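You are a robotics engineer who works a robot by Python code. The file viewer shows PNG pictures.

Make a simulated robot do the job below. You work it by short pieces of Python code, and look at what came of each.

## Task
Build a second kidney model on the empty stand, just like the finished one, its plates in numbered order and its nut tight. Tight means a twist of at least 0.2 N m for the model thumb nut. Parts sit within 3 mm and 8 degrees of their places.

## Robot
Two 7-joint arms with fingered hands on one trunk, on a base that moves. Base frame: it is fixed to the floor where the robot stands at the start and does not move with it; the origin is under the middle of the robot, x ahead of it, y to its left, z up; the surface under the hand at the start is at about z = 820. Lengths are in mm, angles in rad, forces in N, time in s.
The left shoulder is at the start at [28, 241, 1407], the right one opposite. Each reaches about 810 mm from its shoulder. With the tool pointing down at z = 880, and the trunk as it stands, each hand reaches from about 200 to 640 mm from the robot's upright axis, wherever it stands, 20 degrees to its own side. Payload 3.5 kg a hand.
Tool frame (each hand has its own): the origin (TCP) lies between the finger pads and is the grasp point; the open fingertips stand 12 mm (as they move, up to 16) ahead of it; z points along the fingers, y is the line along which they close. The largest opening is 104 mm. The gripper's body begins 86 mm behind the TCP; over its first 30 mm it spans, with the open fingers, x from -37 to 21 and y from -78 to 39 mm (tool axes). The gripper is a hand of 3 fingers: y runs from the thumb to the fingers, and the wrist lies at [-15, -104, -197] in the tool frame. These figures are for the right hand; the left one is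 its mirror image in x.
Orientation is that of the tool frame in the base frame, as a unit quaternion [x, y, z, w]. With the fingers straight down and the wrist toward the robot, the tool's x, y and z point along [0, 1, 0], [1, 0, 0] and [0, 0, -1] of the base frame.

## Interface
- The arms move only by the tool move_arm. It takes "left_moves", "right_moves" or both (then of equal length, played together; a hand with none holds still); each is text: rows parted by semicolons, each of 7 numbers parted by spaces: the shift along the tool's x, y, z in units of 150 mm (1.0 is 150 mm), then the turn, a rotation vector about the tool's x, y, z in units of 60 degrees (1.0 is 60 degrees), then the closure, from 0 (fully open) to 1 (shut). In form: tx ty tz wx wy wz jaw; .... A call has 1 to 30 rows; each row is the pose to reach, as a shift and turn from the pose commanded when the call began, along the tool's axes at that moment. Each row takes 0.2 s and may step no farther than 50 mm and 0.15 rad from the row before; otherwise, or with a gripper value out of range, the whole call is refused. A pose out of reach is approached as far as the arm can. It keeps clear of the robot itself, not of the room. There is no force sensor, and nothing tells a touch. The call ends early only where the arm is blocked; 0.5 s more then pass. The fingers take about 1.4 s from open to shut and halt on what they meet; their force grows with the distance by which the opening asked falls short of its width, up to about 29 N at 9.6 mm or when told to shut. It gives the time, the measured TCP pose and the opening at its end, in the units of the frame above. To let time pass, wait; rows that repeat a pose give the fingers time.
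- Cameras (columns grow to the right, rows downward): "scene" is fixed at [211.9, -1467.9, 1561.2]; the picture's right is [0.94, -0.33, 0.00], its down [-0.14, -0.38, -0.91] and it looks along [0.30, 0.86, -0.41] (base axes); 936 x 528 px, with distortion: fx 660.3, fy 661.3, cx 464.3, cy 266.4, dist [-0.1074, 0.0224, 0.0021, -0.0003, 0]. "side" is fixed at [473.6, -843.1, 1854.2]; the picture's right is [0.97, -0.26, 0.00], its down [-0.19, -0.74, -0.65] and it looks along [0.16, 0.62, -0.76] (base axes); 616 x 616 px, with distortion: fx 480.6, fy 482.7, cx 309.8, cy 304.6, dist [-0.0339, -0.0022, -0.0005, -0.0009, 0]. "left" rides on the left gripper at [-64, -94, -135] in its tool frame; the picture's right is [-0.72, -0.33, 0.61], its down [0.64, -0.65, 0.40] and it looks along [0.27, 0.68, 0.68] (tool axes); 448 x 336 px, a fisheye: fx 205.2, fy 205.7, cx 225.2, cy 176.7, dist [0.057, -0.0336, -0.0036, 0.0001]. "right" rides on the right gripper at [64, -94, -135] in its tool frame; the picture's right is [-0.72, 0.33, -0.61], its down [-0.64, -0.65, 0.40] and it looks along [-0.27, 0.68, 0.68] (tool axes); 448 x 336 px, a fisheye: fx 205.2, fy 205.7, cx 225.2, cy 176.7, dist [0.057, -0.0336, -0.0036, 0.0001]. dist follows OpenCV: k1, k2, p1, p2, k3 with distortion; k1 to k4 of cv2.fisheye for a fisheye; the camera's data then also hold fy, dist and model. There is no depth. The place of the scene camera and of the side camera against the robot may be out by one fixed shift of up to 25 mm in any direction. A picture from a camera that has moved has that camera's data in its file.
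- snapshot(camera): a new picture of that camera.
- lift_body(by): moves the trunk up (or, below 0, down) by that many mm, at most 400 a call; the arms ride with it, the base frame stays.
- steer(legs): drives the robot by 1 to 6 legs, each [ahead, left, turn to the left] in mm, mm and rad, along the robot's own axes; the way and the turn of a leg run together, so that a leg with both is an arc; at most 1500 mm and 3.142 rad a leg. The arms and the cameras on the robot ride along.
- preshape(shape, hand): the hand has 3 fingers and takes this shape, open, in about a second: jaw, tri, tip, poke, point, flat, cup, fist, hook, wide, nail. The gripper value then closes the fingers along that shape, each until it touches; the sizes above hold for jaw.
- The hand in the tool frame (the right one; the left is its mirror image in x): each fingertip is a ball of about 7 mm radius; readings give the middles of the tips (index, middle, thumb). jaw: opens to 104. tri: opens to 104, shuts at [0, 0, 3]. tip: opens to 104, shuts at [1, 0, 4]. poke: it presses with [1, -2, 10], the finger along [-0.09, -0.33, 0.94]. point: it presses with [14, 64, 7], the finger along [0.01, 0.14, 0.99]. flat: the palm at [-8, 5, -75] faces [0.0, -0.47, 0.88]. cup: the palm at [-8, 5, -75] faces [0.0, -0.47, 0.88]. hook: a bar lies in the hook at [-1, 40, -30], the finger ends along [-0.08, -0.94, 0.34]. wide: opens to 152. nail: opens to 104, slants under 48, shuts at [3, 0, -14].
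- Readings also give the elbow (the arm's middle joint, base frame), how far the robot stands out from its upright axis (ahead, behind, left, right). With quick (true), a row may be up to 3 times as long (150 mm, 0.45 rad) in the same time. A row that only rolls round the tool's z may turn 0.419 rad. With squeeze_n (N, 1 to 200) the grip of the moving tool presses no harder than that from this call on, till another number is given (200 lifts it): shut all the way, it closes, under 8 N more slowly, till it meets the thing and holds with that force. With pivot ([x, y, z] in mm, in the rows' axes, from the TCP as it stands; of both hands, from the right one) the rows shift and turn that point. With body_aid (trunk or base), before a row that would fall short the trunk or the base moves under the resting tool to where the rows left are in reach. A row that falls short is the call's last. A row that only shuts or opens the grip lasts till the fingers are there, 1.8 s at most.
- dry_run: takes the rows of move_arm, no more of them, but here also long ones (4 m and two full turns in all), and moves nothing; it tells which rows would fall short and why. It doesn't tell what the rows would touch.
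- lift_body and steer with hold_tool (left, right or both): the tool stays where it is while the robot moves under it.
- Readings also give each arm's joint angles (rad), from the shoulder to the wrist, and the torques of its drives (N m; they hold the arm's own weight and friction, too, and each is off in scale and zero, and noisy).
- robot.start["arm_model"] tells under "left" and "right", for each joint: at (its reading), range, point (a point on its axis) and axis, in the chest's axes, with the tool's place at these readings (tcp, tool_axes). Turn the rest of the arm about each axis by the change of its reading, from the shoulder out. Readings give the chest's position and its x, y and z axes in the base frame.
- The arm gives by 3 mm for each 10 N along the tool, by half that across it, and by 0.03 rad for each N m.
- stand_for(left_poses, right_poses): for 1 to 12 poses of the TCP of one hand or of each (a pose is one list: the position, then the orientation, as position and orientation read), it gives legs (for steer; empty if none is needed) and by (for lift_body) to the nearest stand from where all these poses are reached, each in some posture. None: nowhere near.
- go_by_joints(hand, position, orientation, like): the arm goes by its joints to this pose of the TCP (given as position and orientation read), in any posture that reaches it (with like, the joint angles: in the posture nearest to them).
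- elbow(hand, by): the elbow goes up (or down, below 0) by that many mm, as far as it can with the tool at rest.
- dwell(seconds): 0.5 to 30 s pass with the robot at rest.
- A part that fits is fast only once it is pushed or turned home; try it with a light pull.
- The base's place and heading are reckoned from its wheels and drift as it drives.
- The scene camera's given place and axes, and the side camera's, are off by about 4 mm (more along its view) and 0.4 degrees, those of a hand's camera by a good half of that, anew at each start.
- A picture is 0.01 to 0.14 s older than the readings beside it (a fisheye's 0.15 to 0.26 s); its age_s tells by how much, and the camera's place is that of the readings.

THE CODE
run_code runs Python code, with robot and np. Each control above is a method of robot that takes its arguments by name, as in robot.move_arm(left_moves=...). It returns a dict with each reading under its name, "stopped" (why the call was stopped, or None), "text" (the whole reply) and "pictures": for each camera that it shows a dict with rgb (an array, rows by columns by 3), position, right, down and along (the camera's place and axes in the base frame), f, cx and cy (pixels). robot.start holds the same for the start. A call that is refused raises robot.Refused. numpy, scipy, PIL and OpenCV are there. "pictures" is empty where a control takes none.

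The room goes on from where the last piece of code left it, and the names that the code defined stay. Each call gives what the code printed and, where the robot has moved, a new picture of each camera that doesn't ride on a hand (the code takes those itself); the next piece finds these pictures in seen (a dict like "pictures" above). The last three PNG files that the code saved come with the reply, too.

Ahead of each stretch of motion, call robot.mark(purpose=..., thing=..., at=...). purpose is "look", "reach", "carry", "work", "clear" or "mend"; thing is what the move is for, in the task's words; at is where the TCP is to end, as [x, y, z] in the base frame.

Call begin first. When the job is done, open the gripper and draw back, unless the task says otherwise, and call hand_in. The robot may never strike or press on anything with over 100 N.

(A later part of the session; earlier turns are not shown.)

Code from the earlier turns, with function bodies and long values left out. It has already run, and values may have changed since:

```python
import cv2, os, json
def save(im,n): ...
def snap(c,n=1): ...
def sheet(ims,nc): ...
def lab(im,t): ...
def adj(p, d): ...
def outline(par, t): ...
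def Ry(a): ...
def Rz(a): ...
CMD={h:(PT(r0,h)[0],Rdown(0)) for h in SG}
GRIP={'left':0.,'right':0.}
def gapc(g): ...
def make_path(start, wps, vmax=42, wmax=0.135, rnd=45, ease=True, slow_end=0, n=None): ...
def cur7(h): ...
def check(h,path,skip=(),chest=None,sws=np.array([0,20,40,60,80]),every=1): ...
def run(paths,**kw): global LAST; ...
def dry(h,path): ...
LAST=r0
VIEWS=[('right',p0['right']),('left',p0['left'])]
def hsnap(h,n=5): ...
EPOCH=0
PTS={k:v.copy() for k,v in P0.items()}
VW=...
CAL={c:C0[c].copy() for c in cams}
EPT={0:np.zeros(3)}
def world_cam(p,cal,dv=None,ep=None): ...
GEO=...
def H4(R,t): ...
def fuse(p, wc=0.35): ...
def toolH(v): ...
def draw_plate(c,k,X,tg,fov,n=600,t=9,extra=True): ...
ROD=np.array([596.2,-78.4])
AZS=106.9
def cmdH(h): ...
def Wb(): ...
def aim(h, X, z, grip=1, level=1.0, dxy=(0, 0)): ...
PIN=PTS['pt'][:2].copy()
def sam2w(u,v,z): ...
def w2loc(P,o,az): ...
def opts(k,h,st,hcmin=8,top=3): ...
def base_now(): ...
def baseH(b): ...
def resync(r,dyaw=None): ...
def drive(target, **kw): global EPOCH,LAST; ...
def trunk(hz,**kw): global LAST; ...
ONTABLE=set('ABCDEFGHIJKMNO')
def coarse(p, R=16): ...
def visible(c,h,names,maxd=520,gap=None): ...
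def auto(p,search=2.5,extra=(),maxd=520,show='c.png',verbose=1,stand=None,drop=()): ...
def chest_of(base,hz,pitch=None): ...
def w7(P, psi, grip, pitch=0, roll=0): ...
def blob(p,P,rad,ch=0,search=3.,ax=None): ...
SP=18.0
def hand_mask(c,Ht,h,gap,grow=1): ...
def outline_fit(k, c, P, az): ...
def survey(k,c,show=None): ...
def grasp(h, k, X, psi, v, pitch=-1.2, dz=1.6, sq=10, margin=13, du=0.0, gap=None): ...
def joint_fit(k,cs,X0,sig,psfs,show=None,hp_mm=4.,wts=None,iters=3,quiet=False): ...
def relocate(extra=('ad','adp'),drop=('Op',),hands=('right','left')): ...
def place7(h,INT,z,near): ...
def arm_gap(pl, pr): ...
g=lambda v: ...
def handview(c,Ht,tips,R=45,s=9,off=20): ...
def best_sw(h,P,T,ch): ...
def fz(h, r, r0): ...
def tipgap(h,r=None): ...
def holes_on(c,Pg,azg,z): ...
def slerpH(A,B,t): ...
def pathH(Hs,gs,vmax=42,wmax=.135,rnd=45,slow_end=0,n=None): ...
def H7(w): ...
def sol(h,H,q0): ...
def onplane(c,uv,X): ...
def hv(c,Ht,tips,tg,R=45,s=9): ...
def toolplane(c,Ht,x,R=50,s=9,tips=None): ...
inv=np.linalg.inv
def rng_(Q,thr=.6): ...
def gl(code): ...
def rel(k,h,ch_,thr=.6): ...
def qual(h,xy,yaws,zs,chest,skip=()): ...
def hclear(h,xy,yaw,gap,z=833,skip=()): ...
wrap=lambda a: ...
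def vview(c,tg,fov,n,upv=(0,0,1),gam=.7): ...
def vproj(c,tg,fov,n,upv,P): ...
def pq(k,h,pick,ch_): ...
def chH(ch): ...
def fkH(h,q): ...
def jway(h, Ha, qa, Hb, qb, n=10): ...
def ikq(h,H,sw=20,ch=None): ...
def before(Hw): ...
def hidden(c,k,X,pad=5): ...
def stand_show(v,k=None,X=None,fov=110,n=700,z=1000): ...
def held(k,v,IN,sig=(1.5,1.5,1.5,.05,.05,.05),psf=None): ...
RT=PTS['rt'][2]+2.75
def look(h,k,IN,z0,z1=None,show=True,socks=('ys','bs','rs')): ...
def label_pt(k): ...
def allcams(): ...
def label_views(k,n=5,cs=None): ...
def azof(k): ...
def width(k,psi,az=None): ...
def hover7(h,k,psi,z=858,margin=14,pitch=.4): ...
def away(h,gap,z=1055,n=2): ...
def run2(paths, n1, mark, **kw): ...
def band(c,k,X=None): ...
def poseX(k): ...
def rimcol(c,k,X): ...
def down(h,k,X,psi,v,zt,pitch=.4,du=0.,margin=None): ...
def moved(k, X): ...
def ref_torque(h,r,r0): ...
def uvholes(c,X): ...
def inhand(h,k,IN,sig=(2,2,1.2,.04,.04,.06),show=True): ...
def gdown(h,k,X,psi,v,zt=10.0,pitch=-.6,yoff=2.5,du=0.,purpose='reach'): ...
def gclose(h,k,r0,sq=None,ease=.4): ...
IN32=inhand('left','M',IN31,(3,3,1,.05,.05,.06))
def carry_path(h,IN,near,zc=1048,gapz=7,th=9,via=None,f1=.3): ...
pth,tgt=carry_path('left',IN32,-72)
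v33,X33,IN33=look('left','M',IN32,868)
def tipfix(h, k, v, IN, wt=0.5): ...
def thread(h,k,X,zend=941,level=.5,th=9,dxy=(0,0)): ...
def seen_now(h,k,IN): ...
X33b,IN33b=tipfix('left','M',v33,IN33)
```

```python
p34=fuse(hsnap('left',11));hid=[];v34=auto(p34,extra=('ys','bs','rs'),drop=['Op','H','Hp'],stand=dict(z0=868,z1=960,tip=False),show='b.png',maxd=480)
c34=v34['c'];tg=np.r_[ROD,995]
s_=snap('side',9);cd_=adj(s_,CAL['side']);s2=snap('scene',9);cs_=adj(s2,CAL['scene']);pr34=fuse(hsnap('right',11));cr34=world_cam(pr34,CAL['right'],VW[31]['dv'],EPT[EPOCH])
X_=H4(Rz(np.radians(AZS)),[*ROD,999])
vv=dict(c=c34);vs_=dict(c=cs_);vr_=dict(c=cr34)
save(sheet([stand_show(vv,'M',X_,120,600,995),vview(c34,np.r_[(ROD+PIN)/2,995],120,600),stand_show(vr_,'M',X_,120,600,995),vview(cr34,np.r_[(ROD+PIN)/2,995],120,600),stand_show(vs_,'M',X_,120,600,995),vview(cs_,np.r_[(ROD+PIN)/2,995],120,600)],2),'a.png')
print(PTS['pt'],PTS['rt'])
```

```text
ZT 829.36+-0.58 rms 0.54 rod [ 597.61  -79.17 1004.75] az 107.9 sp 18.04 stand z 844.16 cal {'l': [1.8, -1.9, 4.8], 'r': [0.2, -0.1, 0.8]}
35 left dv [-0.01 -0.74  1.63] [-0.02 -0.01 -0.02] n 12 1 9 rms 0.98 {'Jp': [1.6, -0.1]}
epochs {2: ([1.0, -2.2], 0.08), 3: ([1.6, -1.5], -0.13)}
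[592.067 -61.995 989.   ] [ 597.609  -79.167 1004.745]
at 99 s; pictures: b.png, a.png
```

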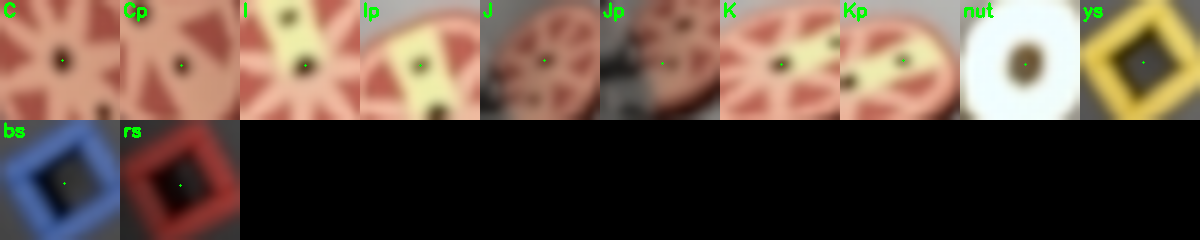

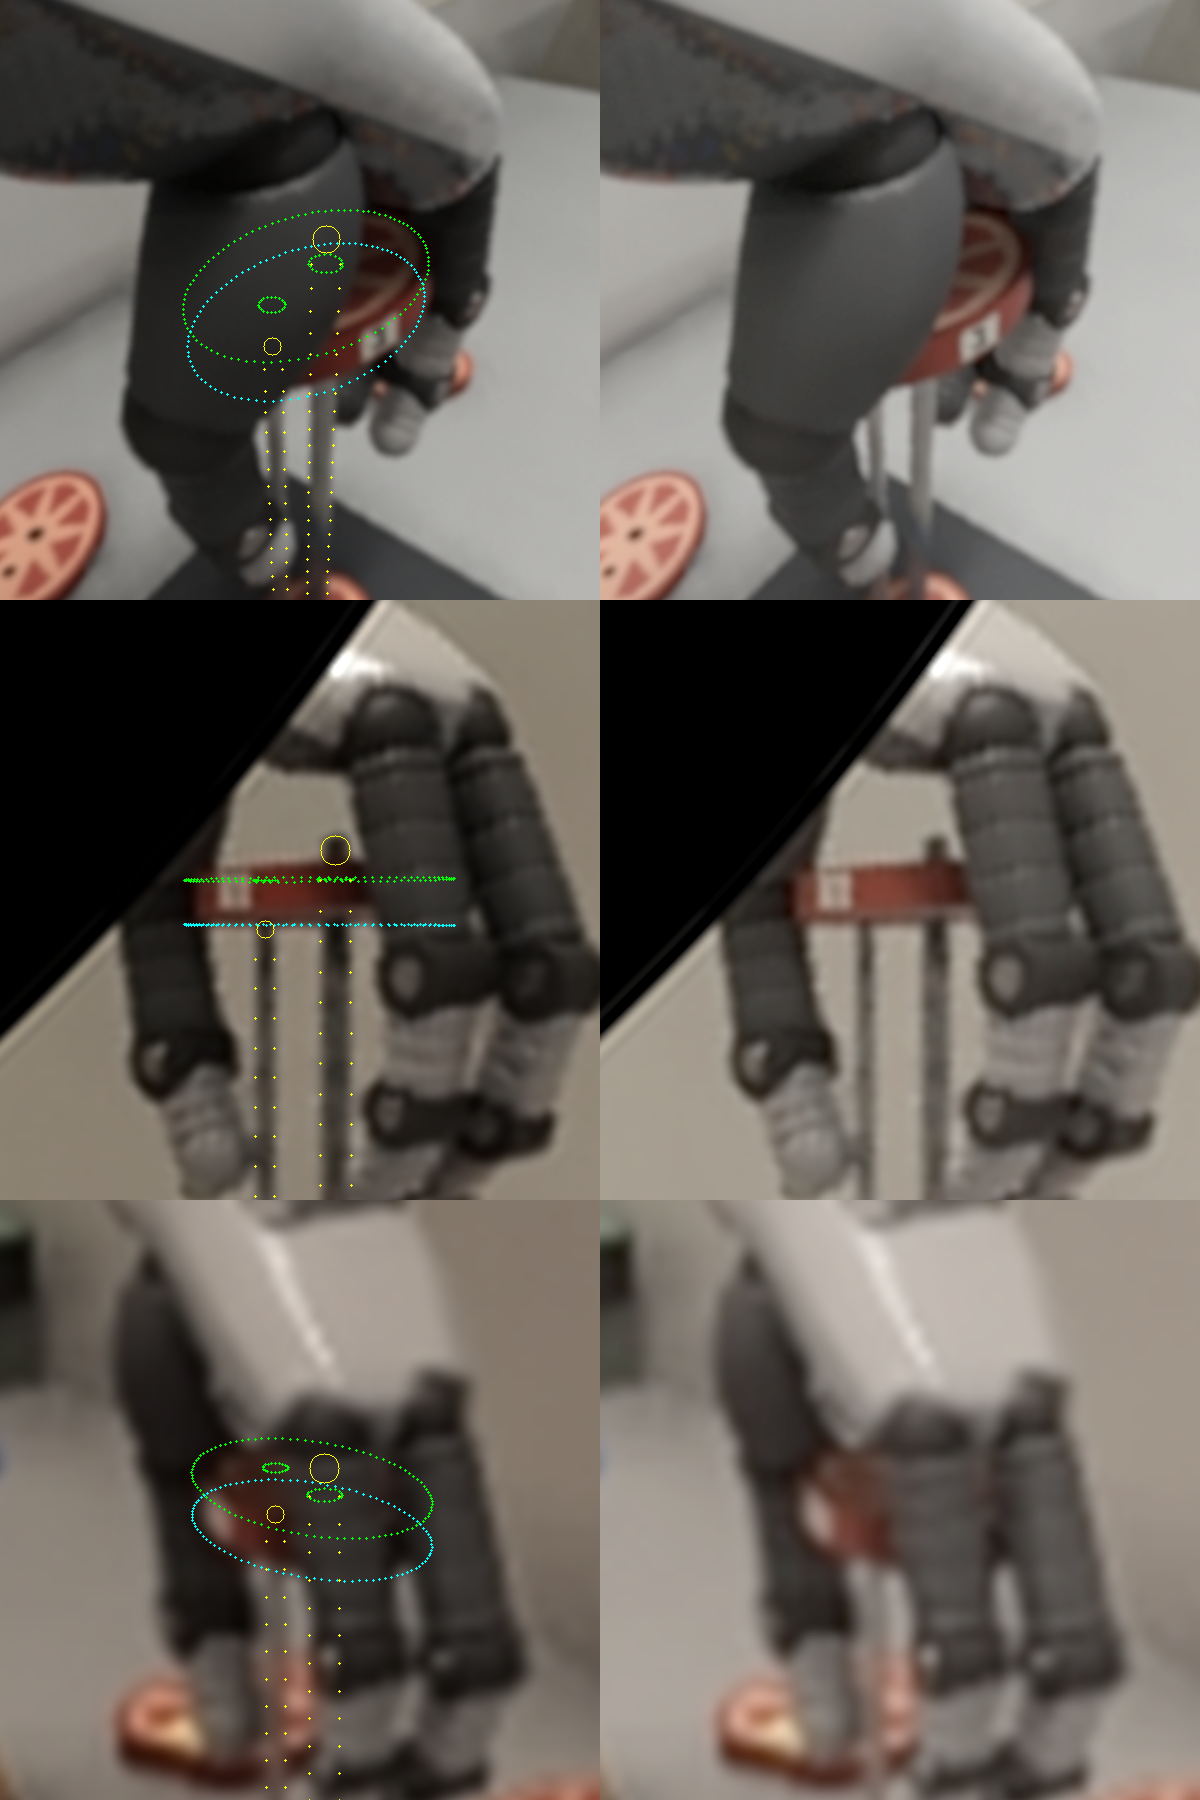

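```python
w=cur7('left');wo=w.copy();wo[6]=gapc(86);wu=wo.copy();wu[2]=1000.5
robot.mark(purpose='mend',thing='plate 3',at=[float(x) for x in wu[:3]])
r=run({'left':wo[None]})
r=run({'left':make_path(wo,[wu],vmax=22)})
p35=fuse(hsnap('left',9));c35=world_cam(p35,CAL['left'],None,EPT[EPOCH])
pr35=fuse(hsnap('right',9));cr35=world_cam(pr35,CAL['right'],VW[31]['dv'],EPT[EPOCH])
save(sheet([vview(c35,np.r_[(ROD+PIN)/2,995],130,700),vview(cr35,np.r_[(ROD+PIN)/2,995],130,700)],2),'a.png')
```

```text
t99.6 left pos [591.2 -73.  942.3] err [-0.9 -0.8  1.3] rot err [-0.18 -0.27 -0.15] gap 85.7 swivel 40 q [0.86, 0.15, -0.79, 1.08, 1.17, -1.24, -0.98] tips [[-6.5, 50.0, 3.6], [10.8, 49.3, 3.5], [-0.1, -51.8, 2.8]]
t100.9 left pos [ 591.2  -73.4 1002.3] err [-0.9 -1.2  1.8] rot err [-0.07 -0.25 -0.04] gap 85.2 swivel 41 q [0.92, 0.18, -0.77, 1.23, 1.18, -1.35, -0.84] tips [[-6.5, 50.0, 3.6], [10.8, 49.3, 3.5], [-0.1, -51.8, 2.8]]
at 101 s; pictures: scene, side, a.png
```

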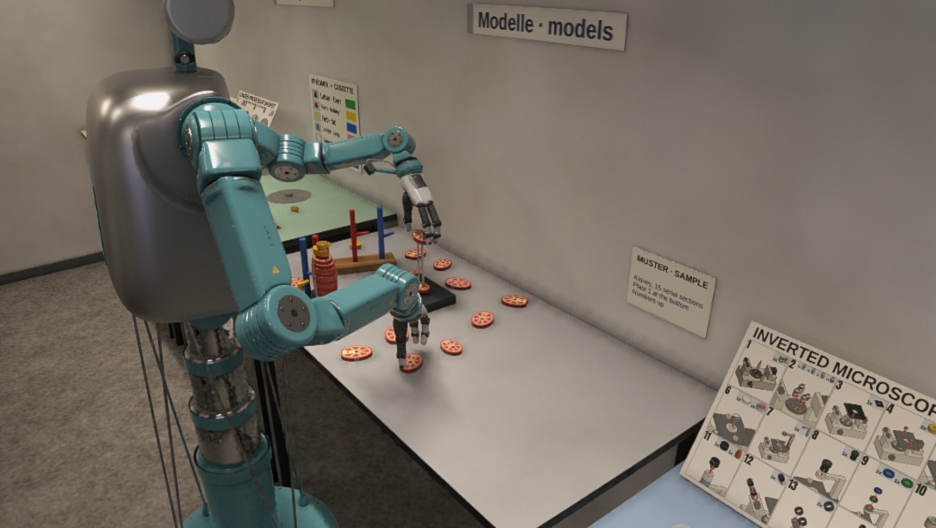

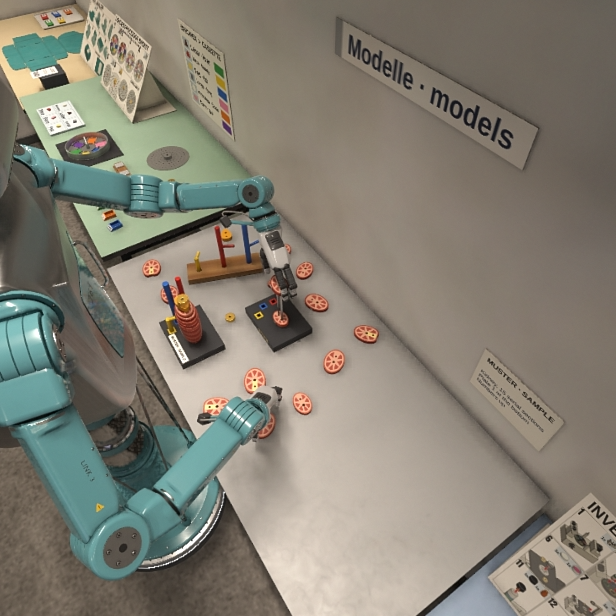

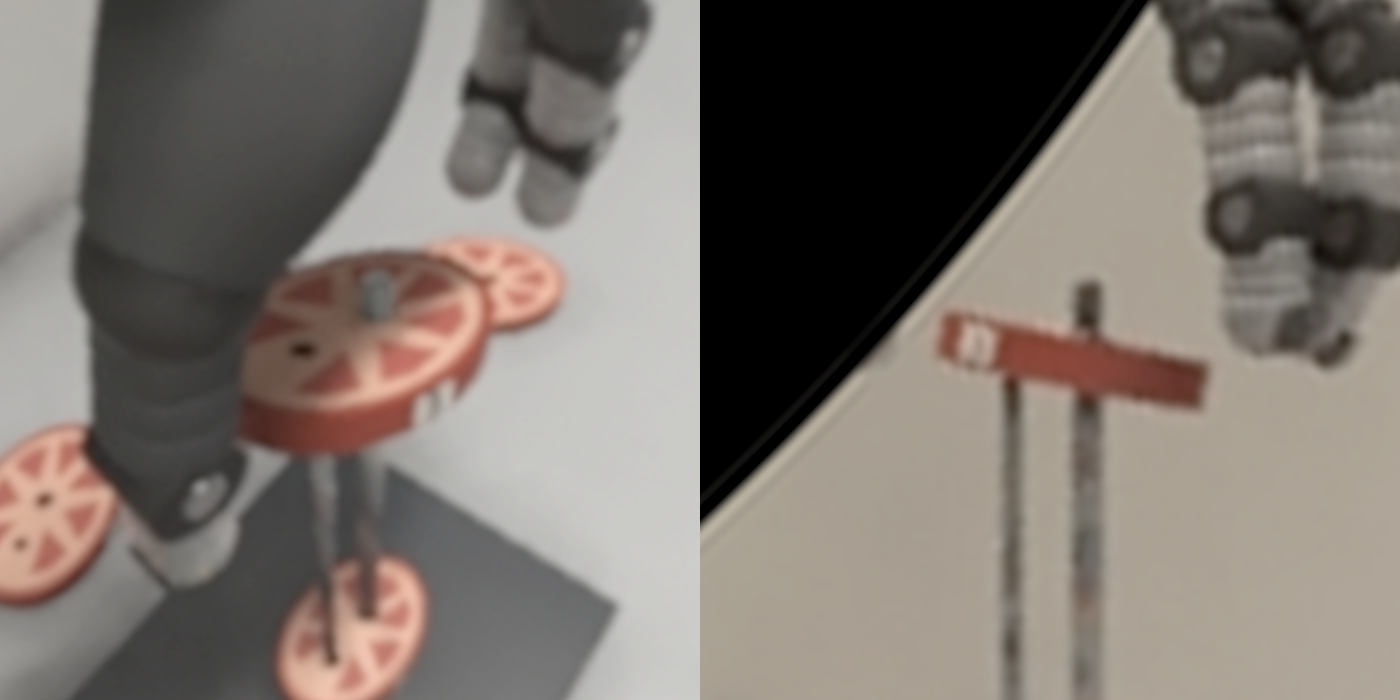

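```python
Xg=H4(Rz(np.radians(95))@Ry(np.radians(-12)),[*ROD,998])
v35=auto(p35,extra=('ys','bs','rs'),drop=['Op','H','Hp','J','Jp']+hidden(c35,'M',Xg),stand=dict(z0=868,z1=950,tip=False),show='b.png',maxd=480);c35=v35['c']
sh=[];X35=joint_fit('M',[c35],Xg,[3,3,2,.1,.1,.2],[.9],show=sh,iters=4)
X35=joint_fit('M',[c35],X35,[1,1,1,.1,.1,.1],[.9])
print(X35.round(3),'az',np.degrees(np.arctan2(X35[1,0],X35[0,0])),'mid hole - rod',(X35@[0,0,-4.5,1])[:2]-ROD,'pin hole bottom - pin',(X35@[18,0,-9,1])[:3]-PTS['pt'])
save(sheet([stand_show(dict(c=c35),'M',X35,110,700,995),stand_show(dict(c=cr35),'M',X35,110,700,995),vview(cr35,np.r_[(ROD+PIN)/2,995],60,700),vview(c35,np.r_[(ROD+PIN)/2,995],60,700)],2),'a.png')
```

```text
ZT 829.36+-0.58 rms 0.53 rod [ 597.61  -79.19 1004.76] az 107.9 sp 18.05 stand z 844.16 cal {'l': [1.8, -1.9, 4.8], 'r': [0.3, -0.1, 0.8]}
36 left dv [-0.11  0.02 -0.17] [-0.02  0.01  0.01] n 10 3 9 rms 0.32 {}
epochs {2: ([1.0, -2.2], 0.08), 3: ([1.6, -1.5], -0.13)}
shift [-0.91 -0.81 -2.15] +- [0.55 0.44 0.59] turn [ 8.46  2.32 -0.94] +- [0.36 0.37 0.3 ] rms [(1041, 0.95)]
shift [-0.14 -0.15 -0.15] +- [0.4  0.41 0.42] turn [-0.03  0.07 -0.03] +- [0.35 0.33 0.31] rms [(1036, 0.94)]
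[[ -0.072  -0.984   0.161 598.584]
 [  0.984  -0.097  -0.153 -79.639]
 [  0.166   0.147   0.975 995.513]
 [  0.      0.      0.      1.   ]] az 94.19434979379905 mid hole - rod [0.251 0.239] pin hole bottom - pin [3.773 1.456 0.72 ]
at 101 s; pictures: b.png, a.png
```

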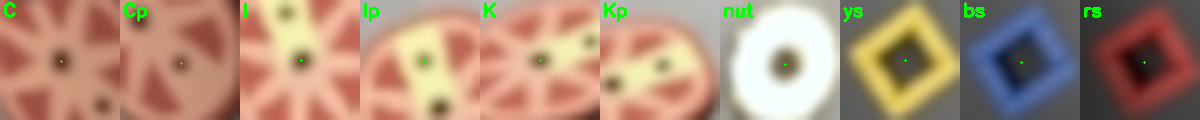

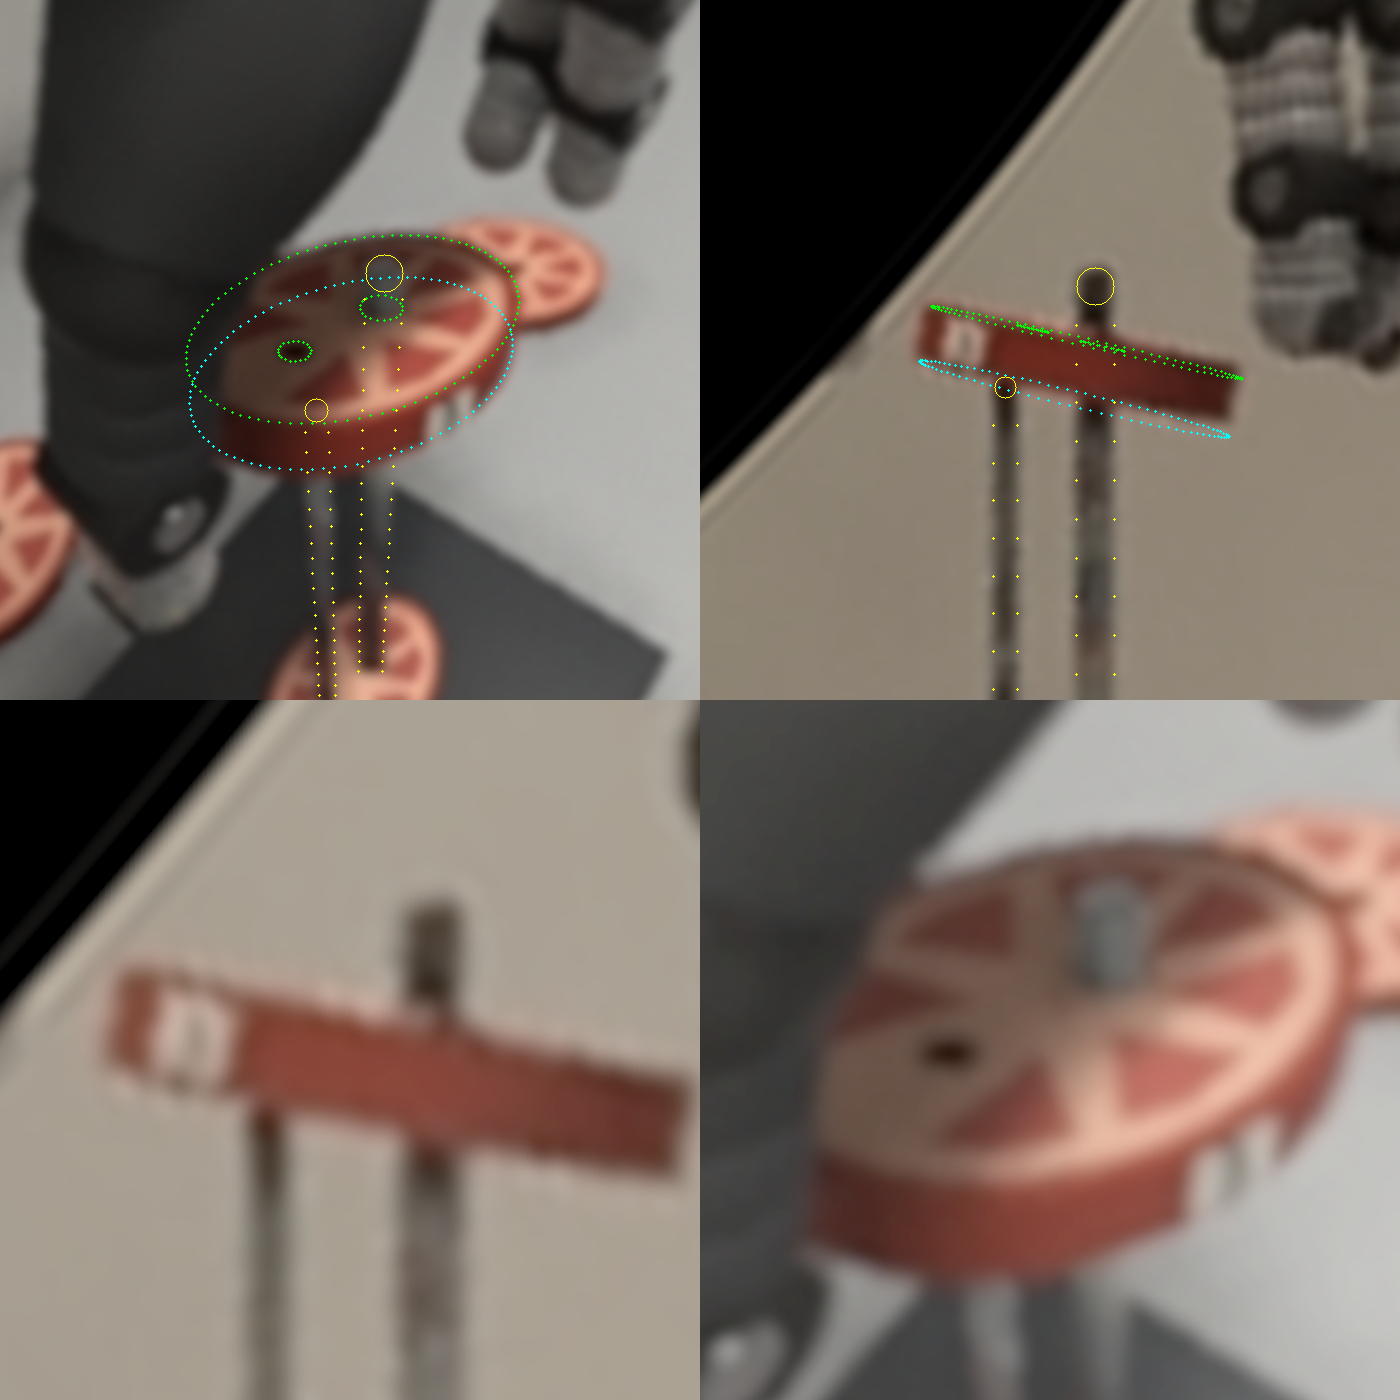

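```python
WANTM=H4(np.array([[0,-1,0],[-1,0,0],[0,0,-1.]])@Rz(np.radians(2)),[1.2,3.5,-.5]);print(WANTM.round(3),IN33b.round(3))
T35=toolH(v35);Hg=cmdH('left')@inv(T35)@X35@inv(WANTM)
pth=pathH([cmdH('left'),Hg],[GRIP['left'],gapc(72)],n=4);print(pth.round(1));dry('left',pth)
robot.mark(purpose='mend',thing='plate 3',at=[float(x) for x in Hg[:3,3]])
r=run({'left':pth})
p36=fuse(hsnap('left'));c36=world_cam(p36,CAL['left'],None,EPT[EPOCH])
v36=auto(p36,extra=('ys','bs','rs'),drop=['Op','H','Hp','J','Jp']+hidden(c36,'M',X35),stand=dict(z0=868,z1=950,tip=False),show='b.png',maxd=480)
print((inv(toolH(v36))@X35).round(3))
pr36=fuse(hsnap('right',5));cr36=world_cam(pr36,CAL['right'],VW[31]['dv'],EPT[EPOCH])
save(sheet([stand_show(v36,'M',X35,110,700,995),stand_show(dict(c=cr36),'M',X35,110,700,995)],2),'a.png')
```

```text
[[-0.035 -0.999  0.     1.2  ]
 [-0.999  0.035  0.     3.5  ]
 [ 0.     0.    -1.    -0.5  ]
 [ 0.     0.     0.     1.   ]] [[-0.03  -1.     0.001  2.426]
 [-0.999  0.03   0.027  3.771]
 [-0.027 -0.001 -1.     1.683]
 [ 0.     0.     0.     1.   ]]
[[592.7 -72.3 999.8 -75.4  -1.3   0.6   0.2]
 [593.9 -72.4 998.4 -78.5  -3.3   3.2   0.2]
 [595.4 -72.6 996.6 -82.5  -6.1   6.5   0.3]
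 [596.4 -72.7 995.4 -85.1  -8.    8.5   0.3]
 [596.8 -72.8 994.9 -86.2  -9.    9.5   0.3]]
every row is in reach
left fingertips at the last pose, as now bent (base frame): [[592.0, -123.0, 985.0], [609.0, -121.0, 983.0], [594.0, -23.0, 1001.0]]
t102.4 left pos [597.4 -75.7 996.1] err [ 0.6 -2.9  1.2] rot err [-0.19 -0.39 -0.31] gap 73.7 swivel 44 q [1.17, -0.06, -0.86, 0.63, 1.23, -1.53, -1.16] tips [[-6.2, 41.4, 3.9], [10.8, 45.1, 4.0], [-0.2, -43.6, 2.8]]
ZT 829.45+-0.58 rms 0.53 rod [ 597.69  -79.12 1004.85] az 107.9 sp 18.05 stand z 844.25 cal {'l': [1.7, -2.0, 4.8], 'r': [0.3, -0.2, 0.8]}
37 left dv [ 0.28 -0.45 -0.08] [-0.06 -0.02  0.03] n 9 0 4 rms 0.48 {}
epochs {2: ([1.0, -2.2], 0.08), 3: ([1.7, -1.6], -0.13)}
[[-0.037 -0.999  0.001  0.043]
 [-0.999  0.037  0.002  2.483]
 [-0.002 -0.001 -1.     0.001]
 [ 0.     0.     0.     1.   ]]
at 102 s; pictures: scene, side, b.png, a.png
```

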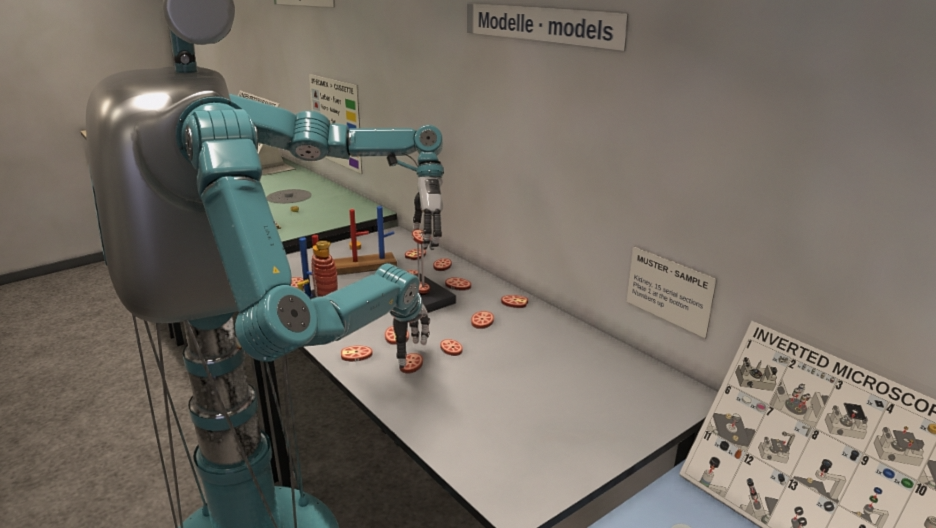

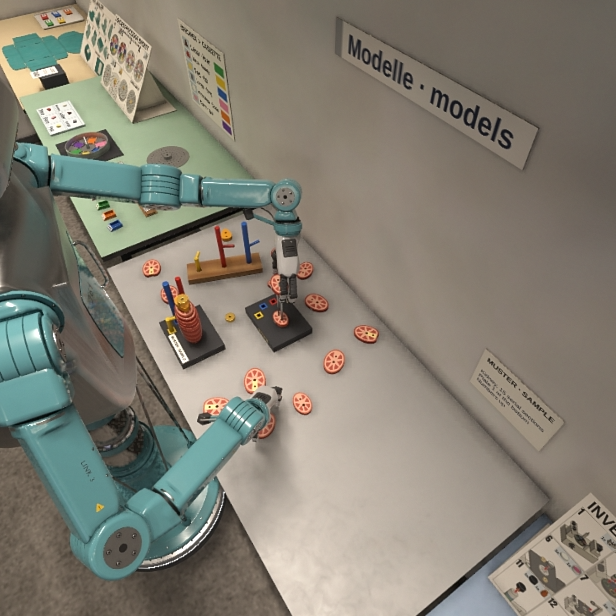

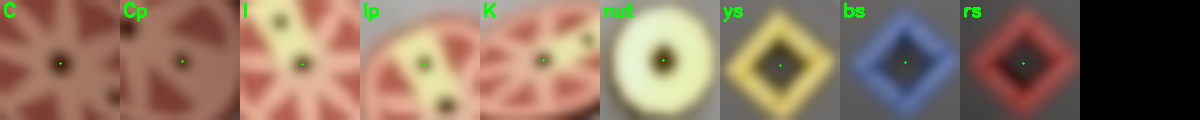

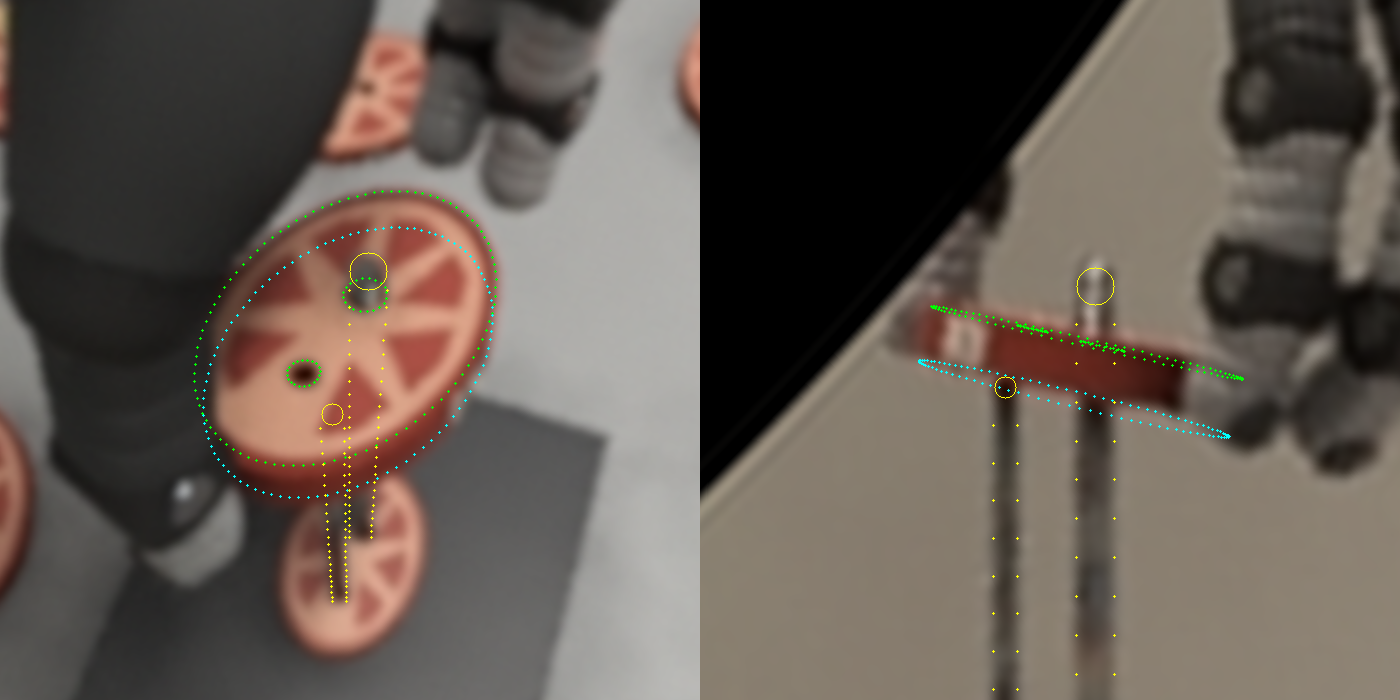

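```python
r0=LAST;w=cur7('left');w[6]=1
r=run({'left':w[None]});print(fz('left',r,r0),tipgap('left'))
def look2(h,k,IN,z0,sig=(1.5,1.5,1.5,.05,.05,.05),other=None,drop=()):
    p=fuse(hsnap(h));c=world_cam(p,CAL[h],None,EPT[EPOCH]);X=Wb()@p['tool']@IN;z1=z0
    for z_ in np.arange(min(RT-3,X[2,3]-12),z0,-2.):
        PTS['_a']=np.r_[ROD,z_];q=hidden(c,k,X,2);z1=z_
        if '_a' not in q: break
    PTS.pop('_a',0)
    v=auto(p,extra=('ys','bs','rs'),drop=['Op']+list(drop)+hidden(c,k,X),stand=dict(z0=z0,z1=max(z1-2,z0+1),tip=False),show='b.png',maxd=440)
    X,IN=held(k,v,IN,sig);th=14 if k=='ad' else 9
    print('mid hole - rod',((X@[0,0,-th/2,1])[:2]-ROD).round(2),'pin hole - pin',((X@[SP,0,-th,1])[:3]-PTS['pt']-[0,0,2]).round(2))
    ims=[stand_show(v,k,X,120,700,995),vview(v['c'],np.r_[(ROD+PIN)/2,995],120,700)]
    if other is not None:
        o='right' if h=='left' else 'left';po=fuse(hsnap(o));co=world_cam(po,CAL[o],other['dv'],EPT[EPOCH]);ims+=[stand_show(dict(c=co),k,X,90,700,998),vview(co,np.r_[(ROD+PIN)/2,998],90,700)]
    save(sheet(ims,2),'a.png');return v,X,IN
v37,X37,IN37=look2('left','M',inv(toolH(v36))@X35,868,other=VW[31],drop=['J','Jp'])
```

```text
t103.7 left pos [597.4 -74.5 994.9] err [ 0.6 -1.7  0. ] rot err [-0.19 -0.39 -0.31] gap 58.5 swivel 44 q [1.17, -0.06, -0.86, 0.63, 1.23, -1.52, -1.16] tips [[-6.3, 32.9, 4.3], [11.3, 29.2, 4.3], [-0.2, -41.7, 3.6]]
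[ 0.9 -1.6  0.1] 58.8
ZT 829.51+-0.58 rms 0.53 rod [ 597.75  -79.09 1004.91] az 107.9 sp 18.04 stand z 844.31 cal {'l': [1.6, -2.0, 4.8], 'r': [0.4, -0.3, 0.8]}
38 left dv [ 0.17 -0.46  0.  ] [-0.06 -0.01  0.01] n 8 0 6 rms 0.63 {}
epochs {2: ([1.0, -2.2], 0.08), 3: ([1.8, -1.7], -0.13)}
shift [1.47 0.58 1.9 ] +- [0.3  0.2  0.41] turn [-0.77  1.1  -0.34] +- [0.39 0.34 0.18] rms [(1785, 0.7)]
in hand [-0.58  1.04 -1.91] tilt in hand [-0.8 -1. ] | hole - rod [0.56 0.32] z top 997.2 turn [  6.78   9.24 -13.25] tool-cmd [ 0.09 -1.64  0.56]
mid hole - rod [-0.09  0.93] pin hole - pin [3.55 2.13 0.01]
at 104 s; pictures: scene, side, b.png, a.png
```

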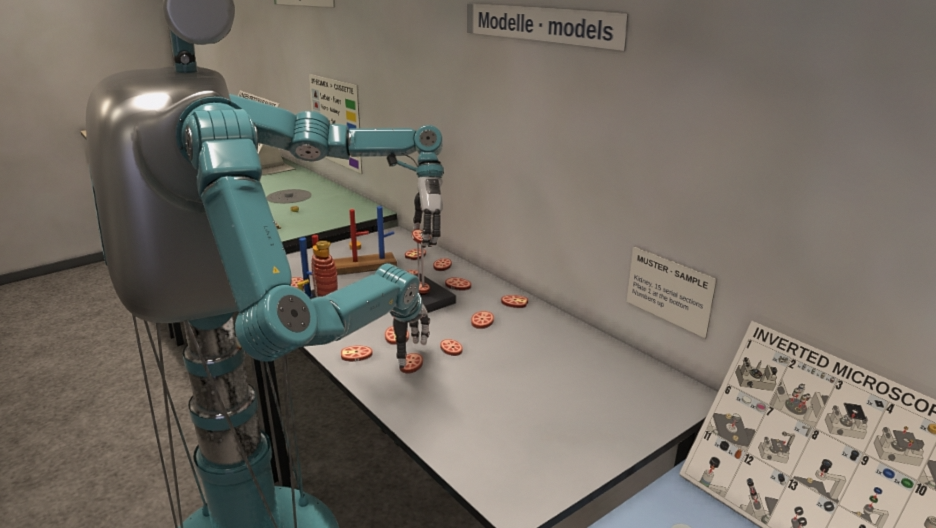

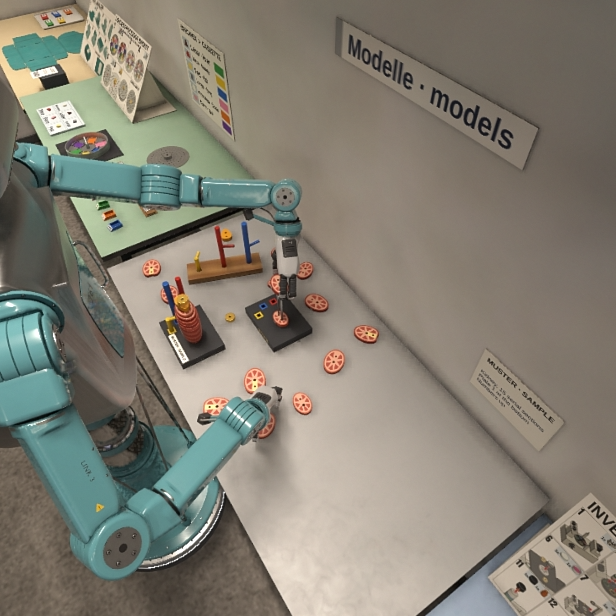

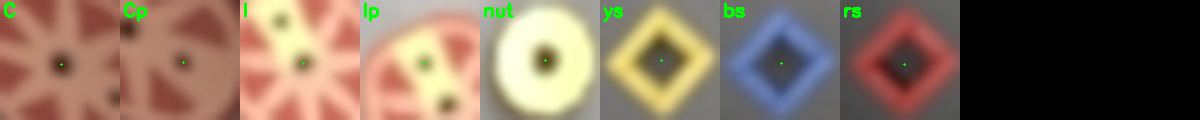

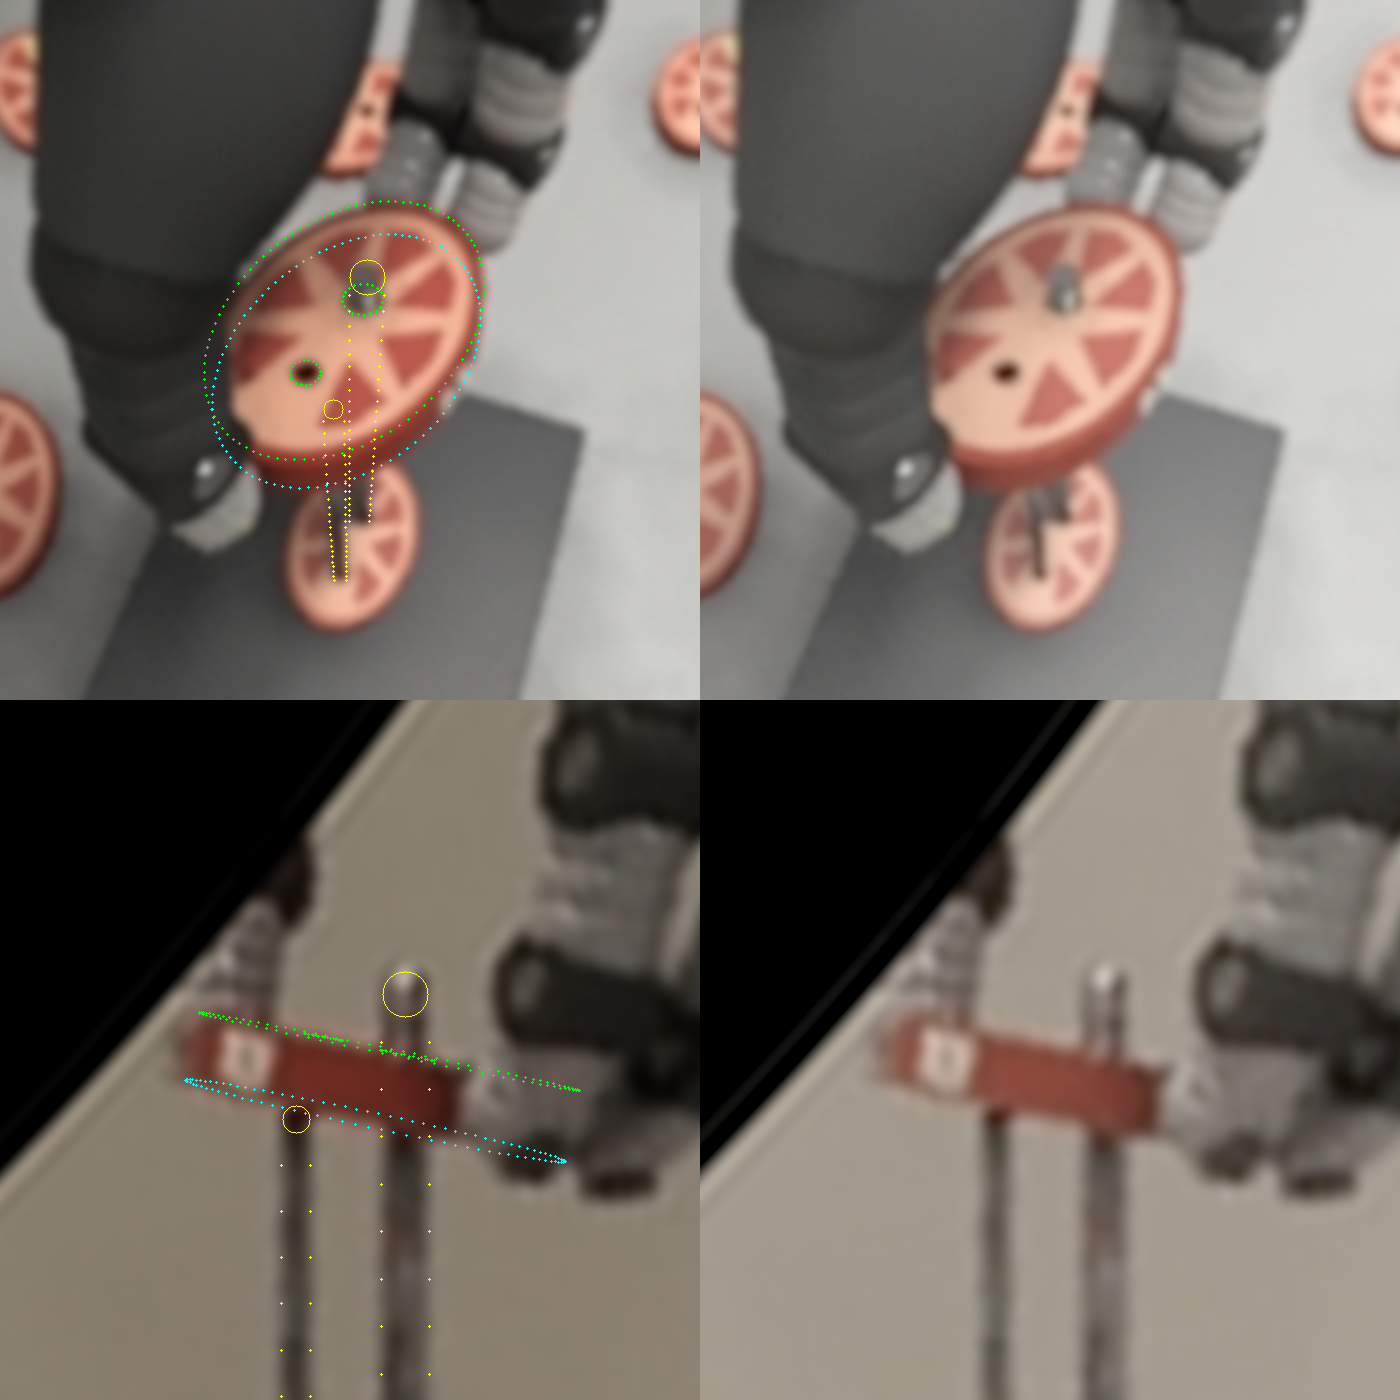

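```python
t_=robot.dry_run(left_moves='0 0 0 0 0 0 1')['text'];print(t_)
import re
def fresh(h):
    t_=robot.dry_run(**{h+'_moves':'0 0 0 0 0 0 %.4f'%GRIP[h]})['text'];m=re.search(h+r' fingertips.*?(\[\[.*?\]\])',t_);P=np.array(eval(m.group(1)))
    a=(P-CMD[h][0])@CMD[h][1];return a.round(1),round(a[:2,1].mean()-a[2,1]-14,1)
print(fresh('left'))
ims=[]
for i,(h,p) in enumerate(VIEWS):
    if h=='left' and 'tips' in p and i>41 and -46<p['tips'][2][1]<-35:
        ims.append(lab(cv2.resize(p['rgb'][225:300,185:285],(400,300),interpolation=cv2.INTER_CUBIC),'%d %.1f'%(i,p['tips'][2][1])))
save(sheet(ims,4),'a.png')
```

```text
every row is in reach
left fingertips at the last pose, as now bent (base frame): [[591.0, -106.0, 988.0], [608.0, -101.0, 986.0], [594.0, -32.0, 1000.0]]
(array([[ -6.8,  33.6,   2.5],
       [ 10.6,  29.7,   2.5],
       [ -0.9, -41.1,   1.7]]), np.float64(58.8))
at 104 s; pictures: scene, side, a.png
```

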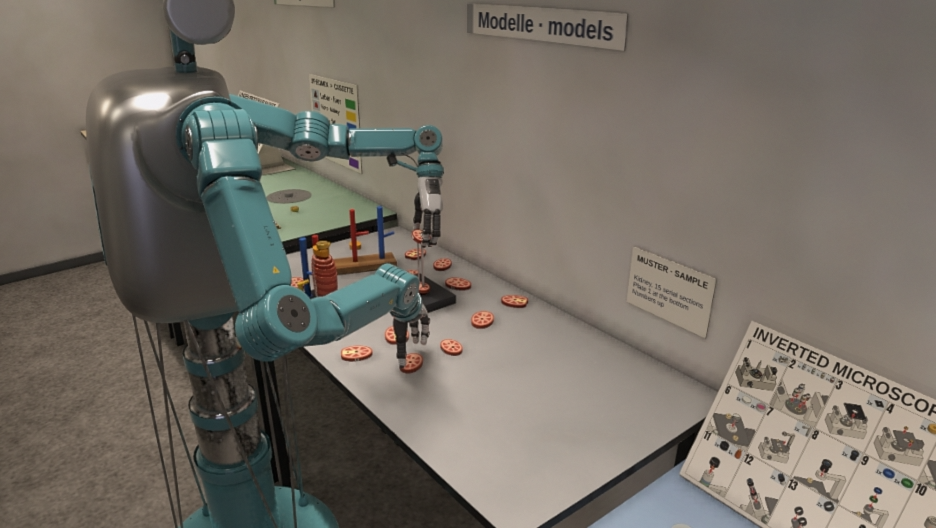

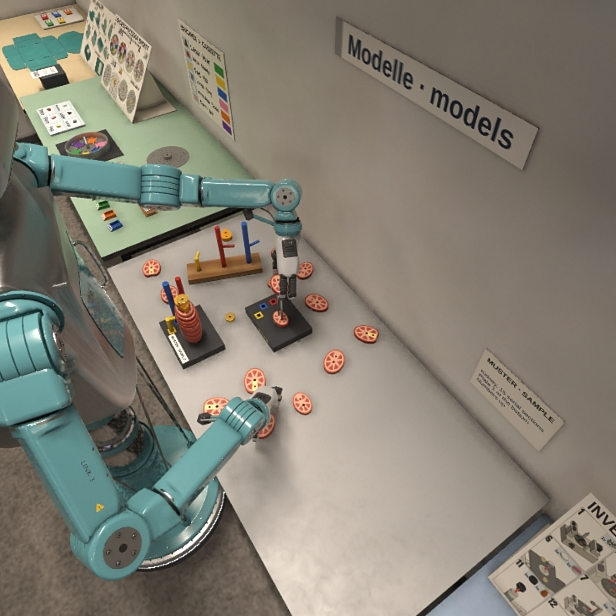

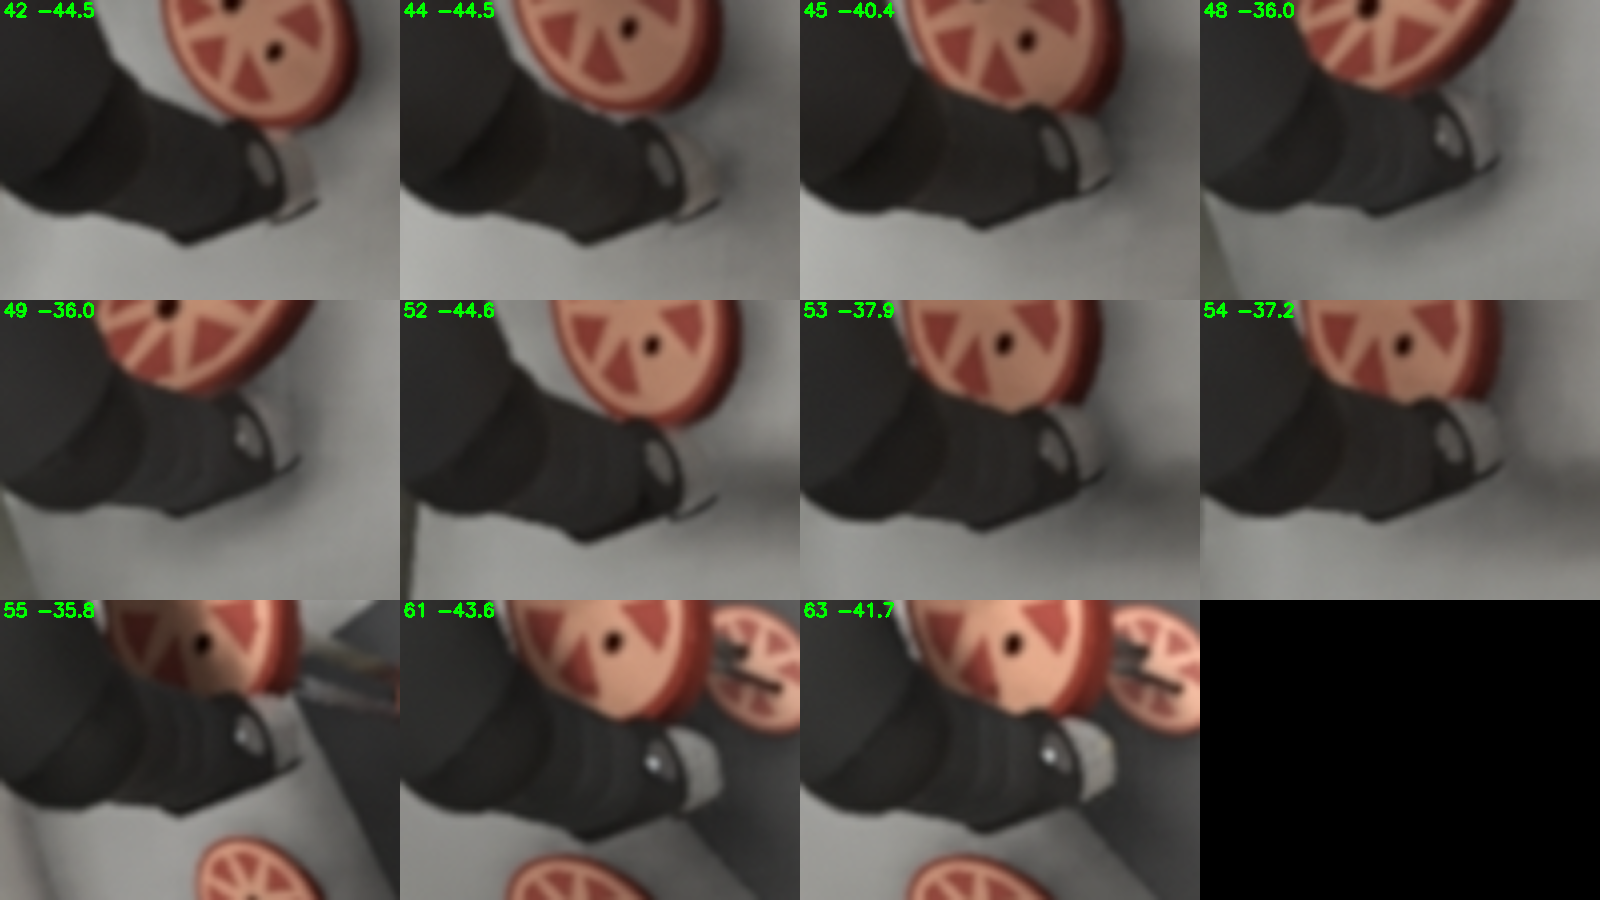

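```python
r1=LAST;w=cur7('left')
r=run({'left':np.array([w,w])},squeeze_n=10);print(fz('left',r,r0),tipgap('left'),fresh('left'))
```

```text
t104.5 left pos [597.3 -74.2 994.7] err [ 0.5 -1.4 -0.2] rot err [-0.19 -0.39 -0.31] gap 53.0 swivel 44 q [1.17, -0.06, -0.86, 0.63, 1.23, -1.52, -1.16] tips [[-5.7, 29.7, 3.8], [12.1, 29.6, 3.7], [-0.1, -39.3, 3.4]]
[ 0.5 -1.4  0. ] 54.9 (array([[ -6.6,  30.7,   3. ],
       [ 11.5,  29.8,   2.3],
       [  0. , -38. ,   2.1]]), np.float64(54.2))
at 105 s; pictures: scene, side
```

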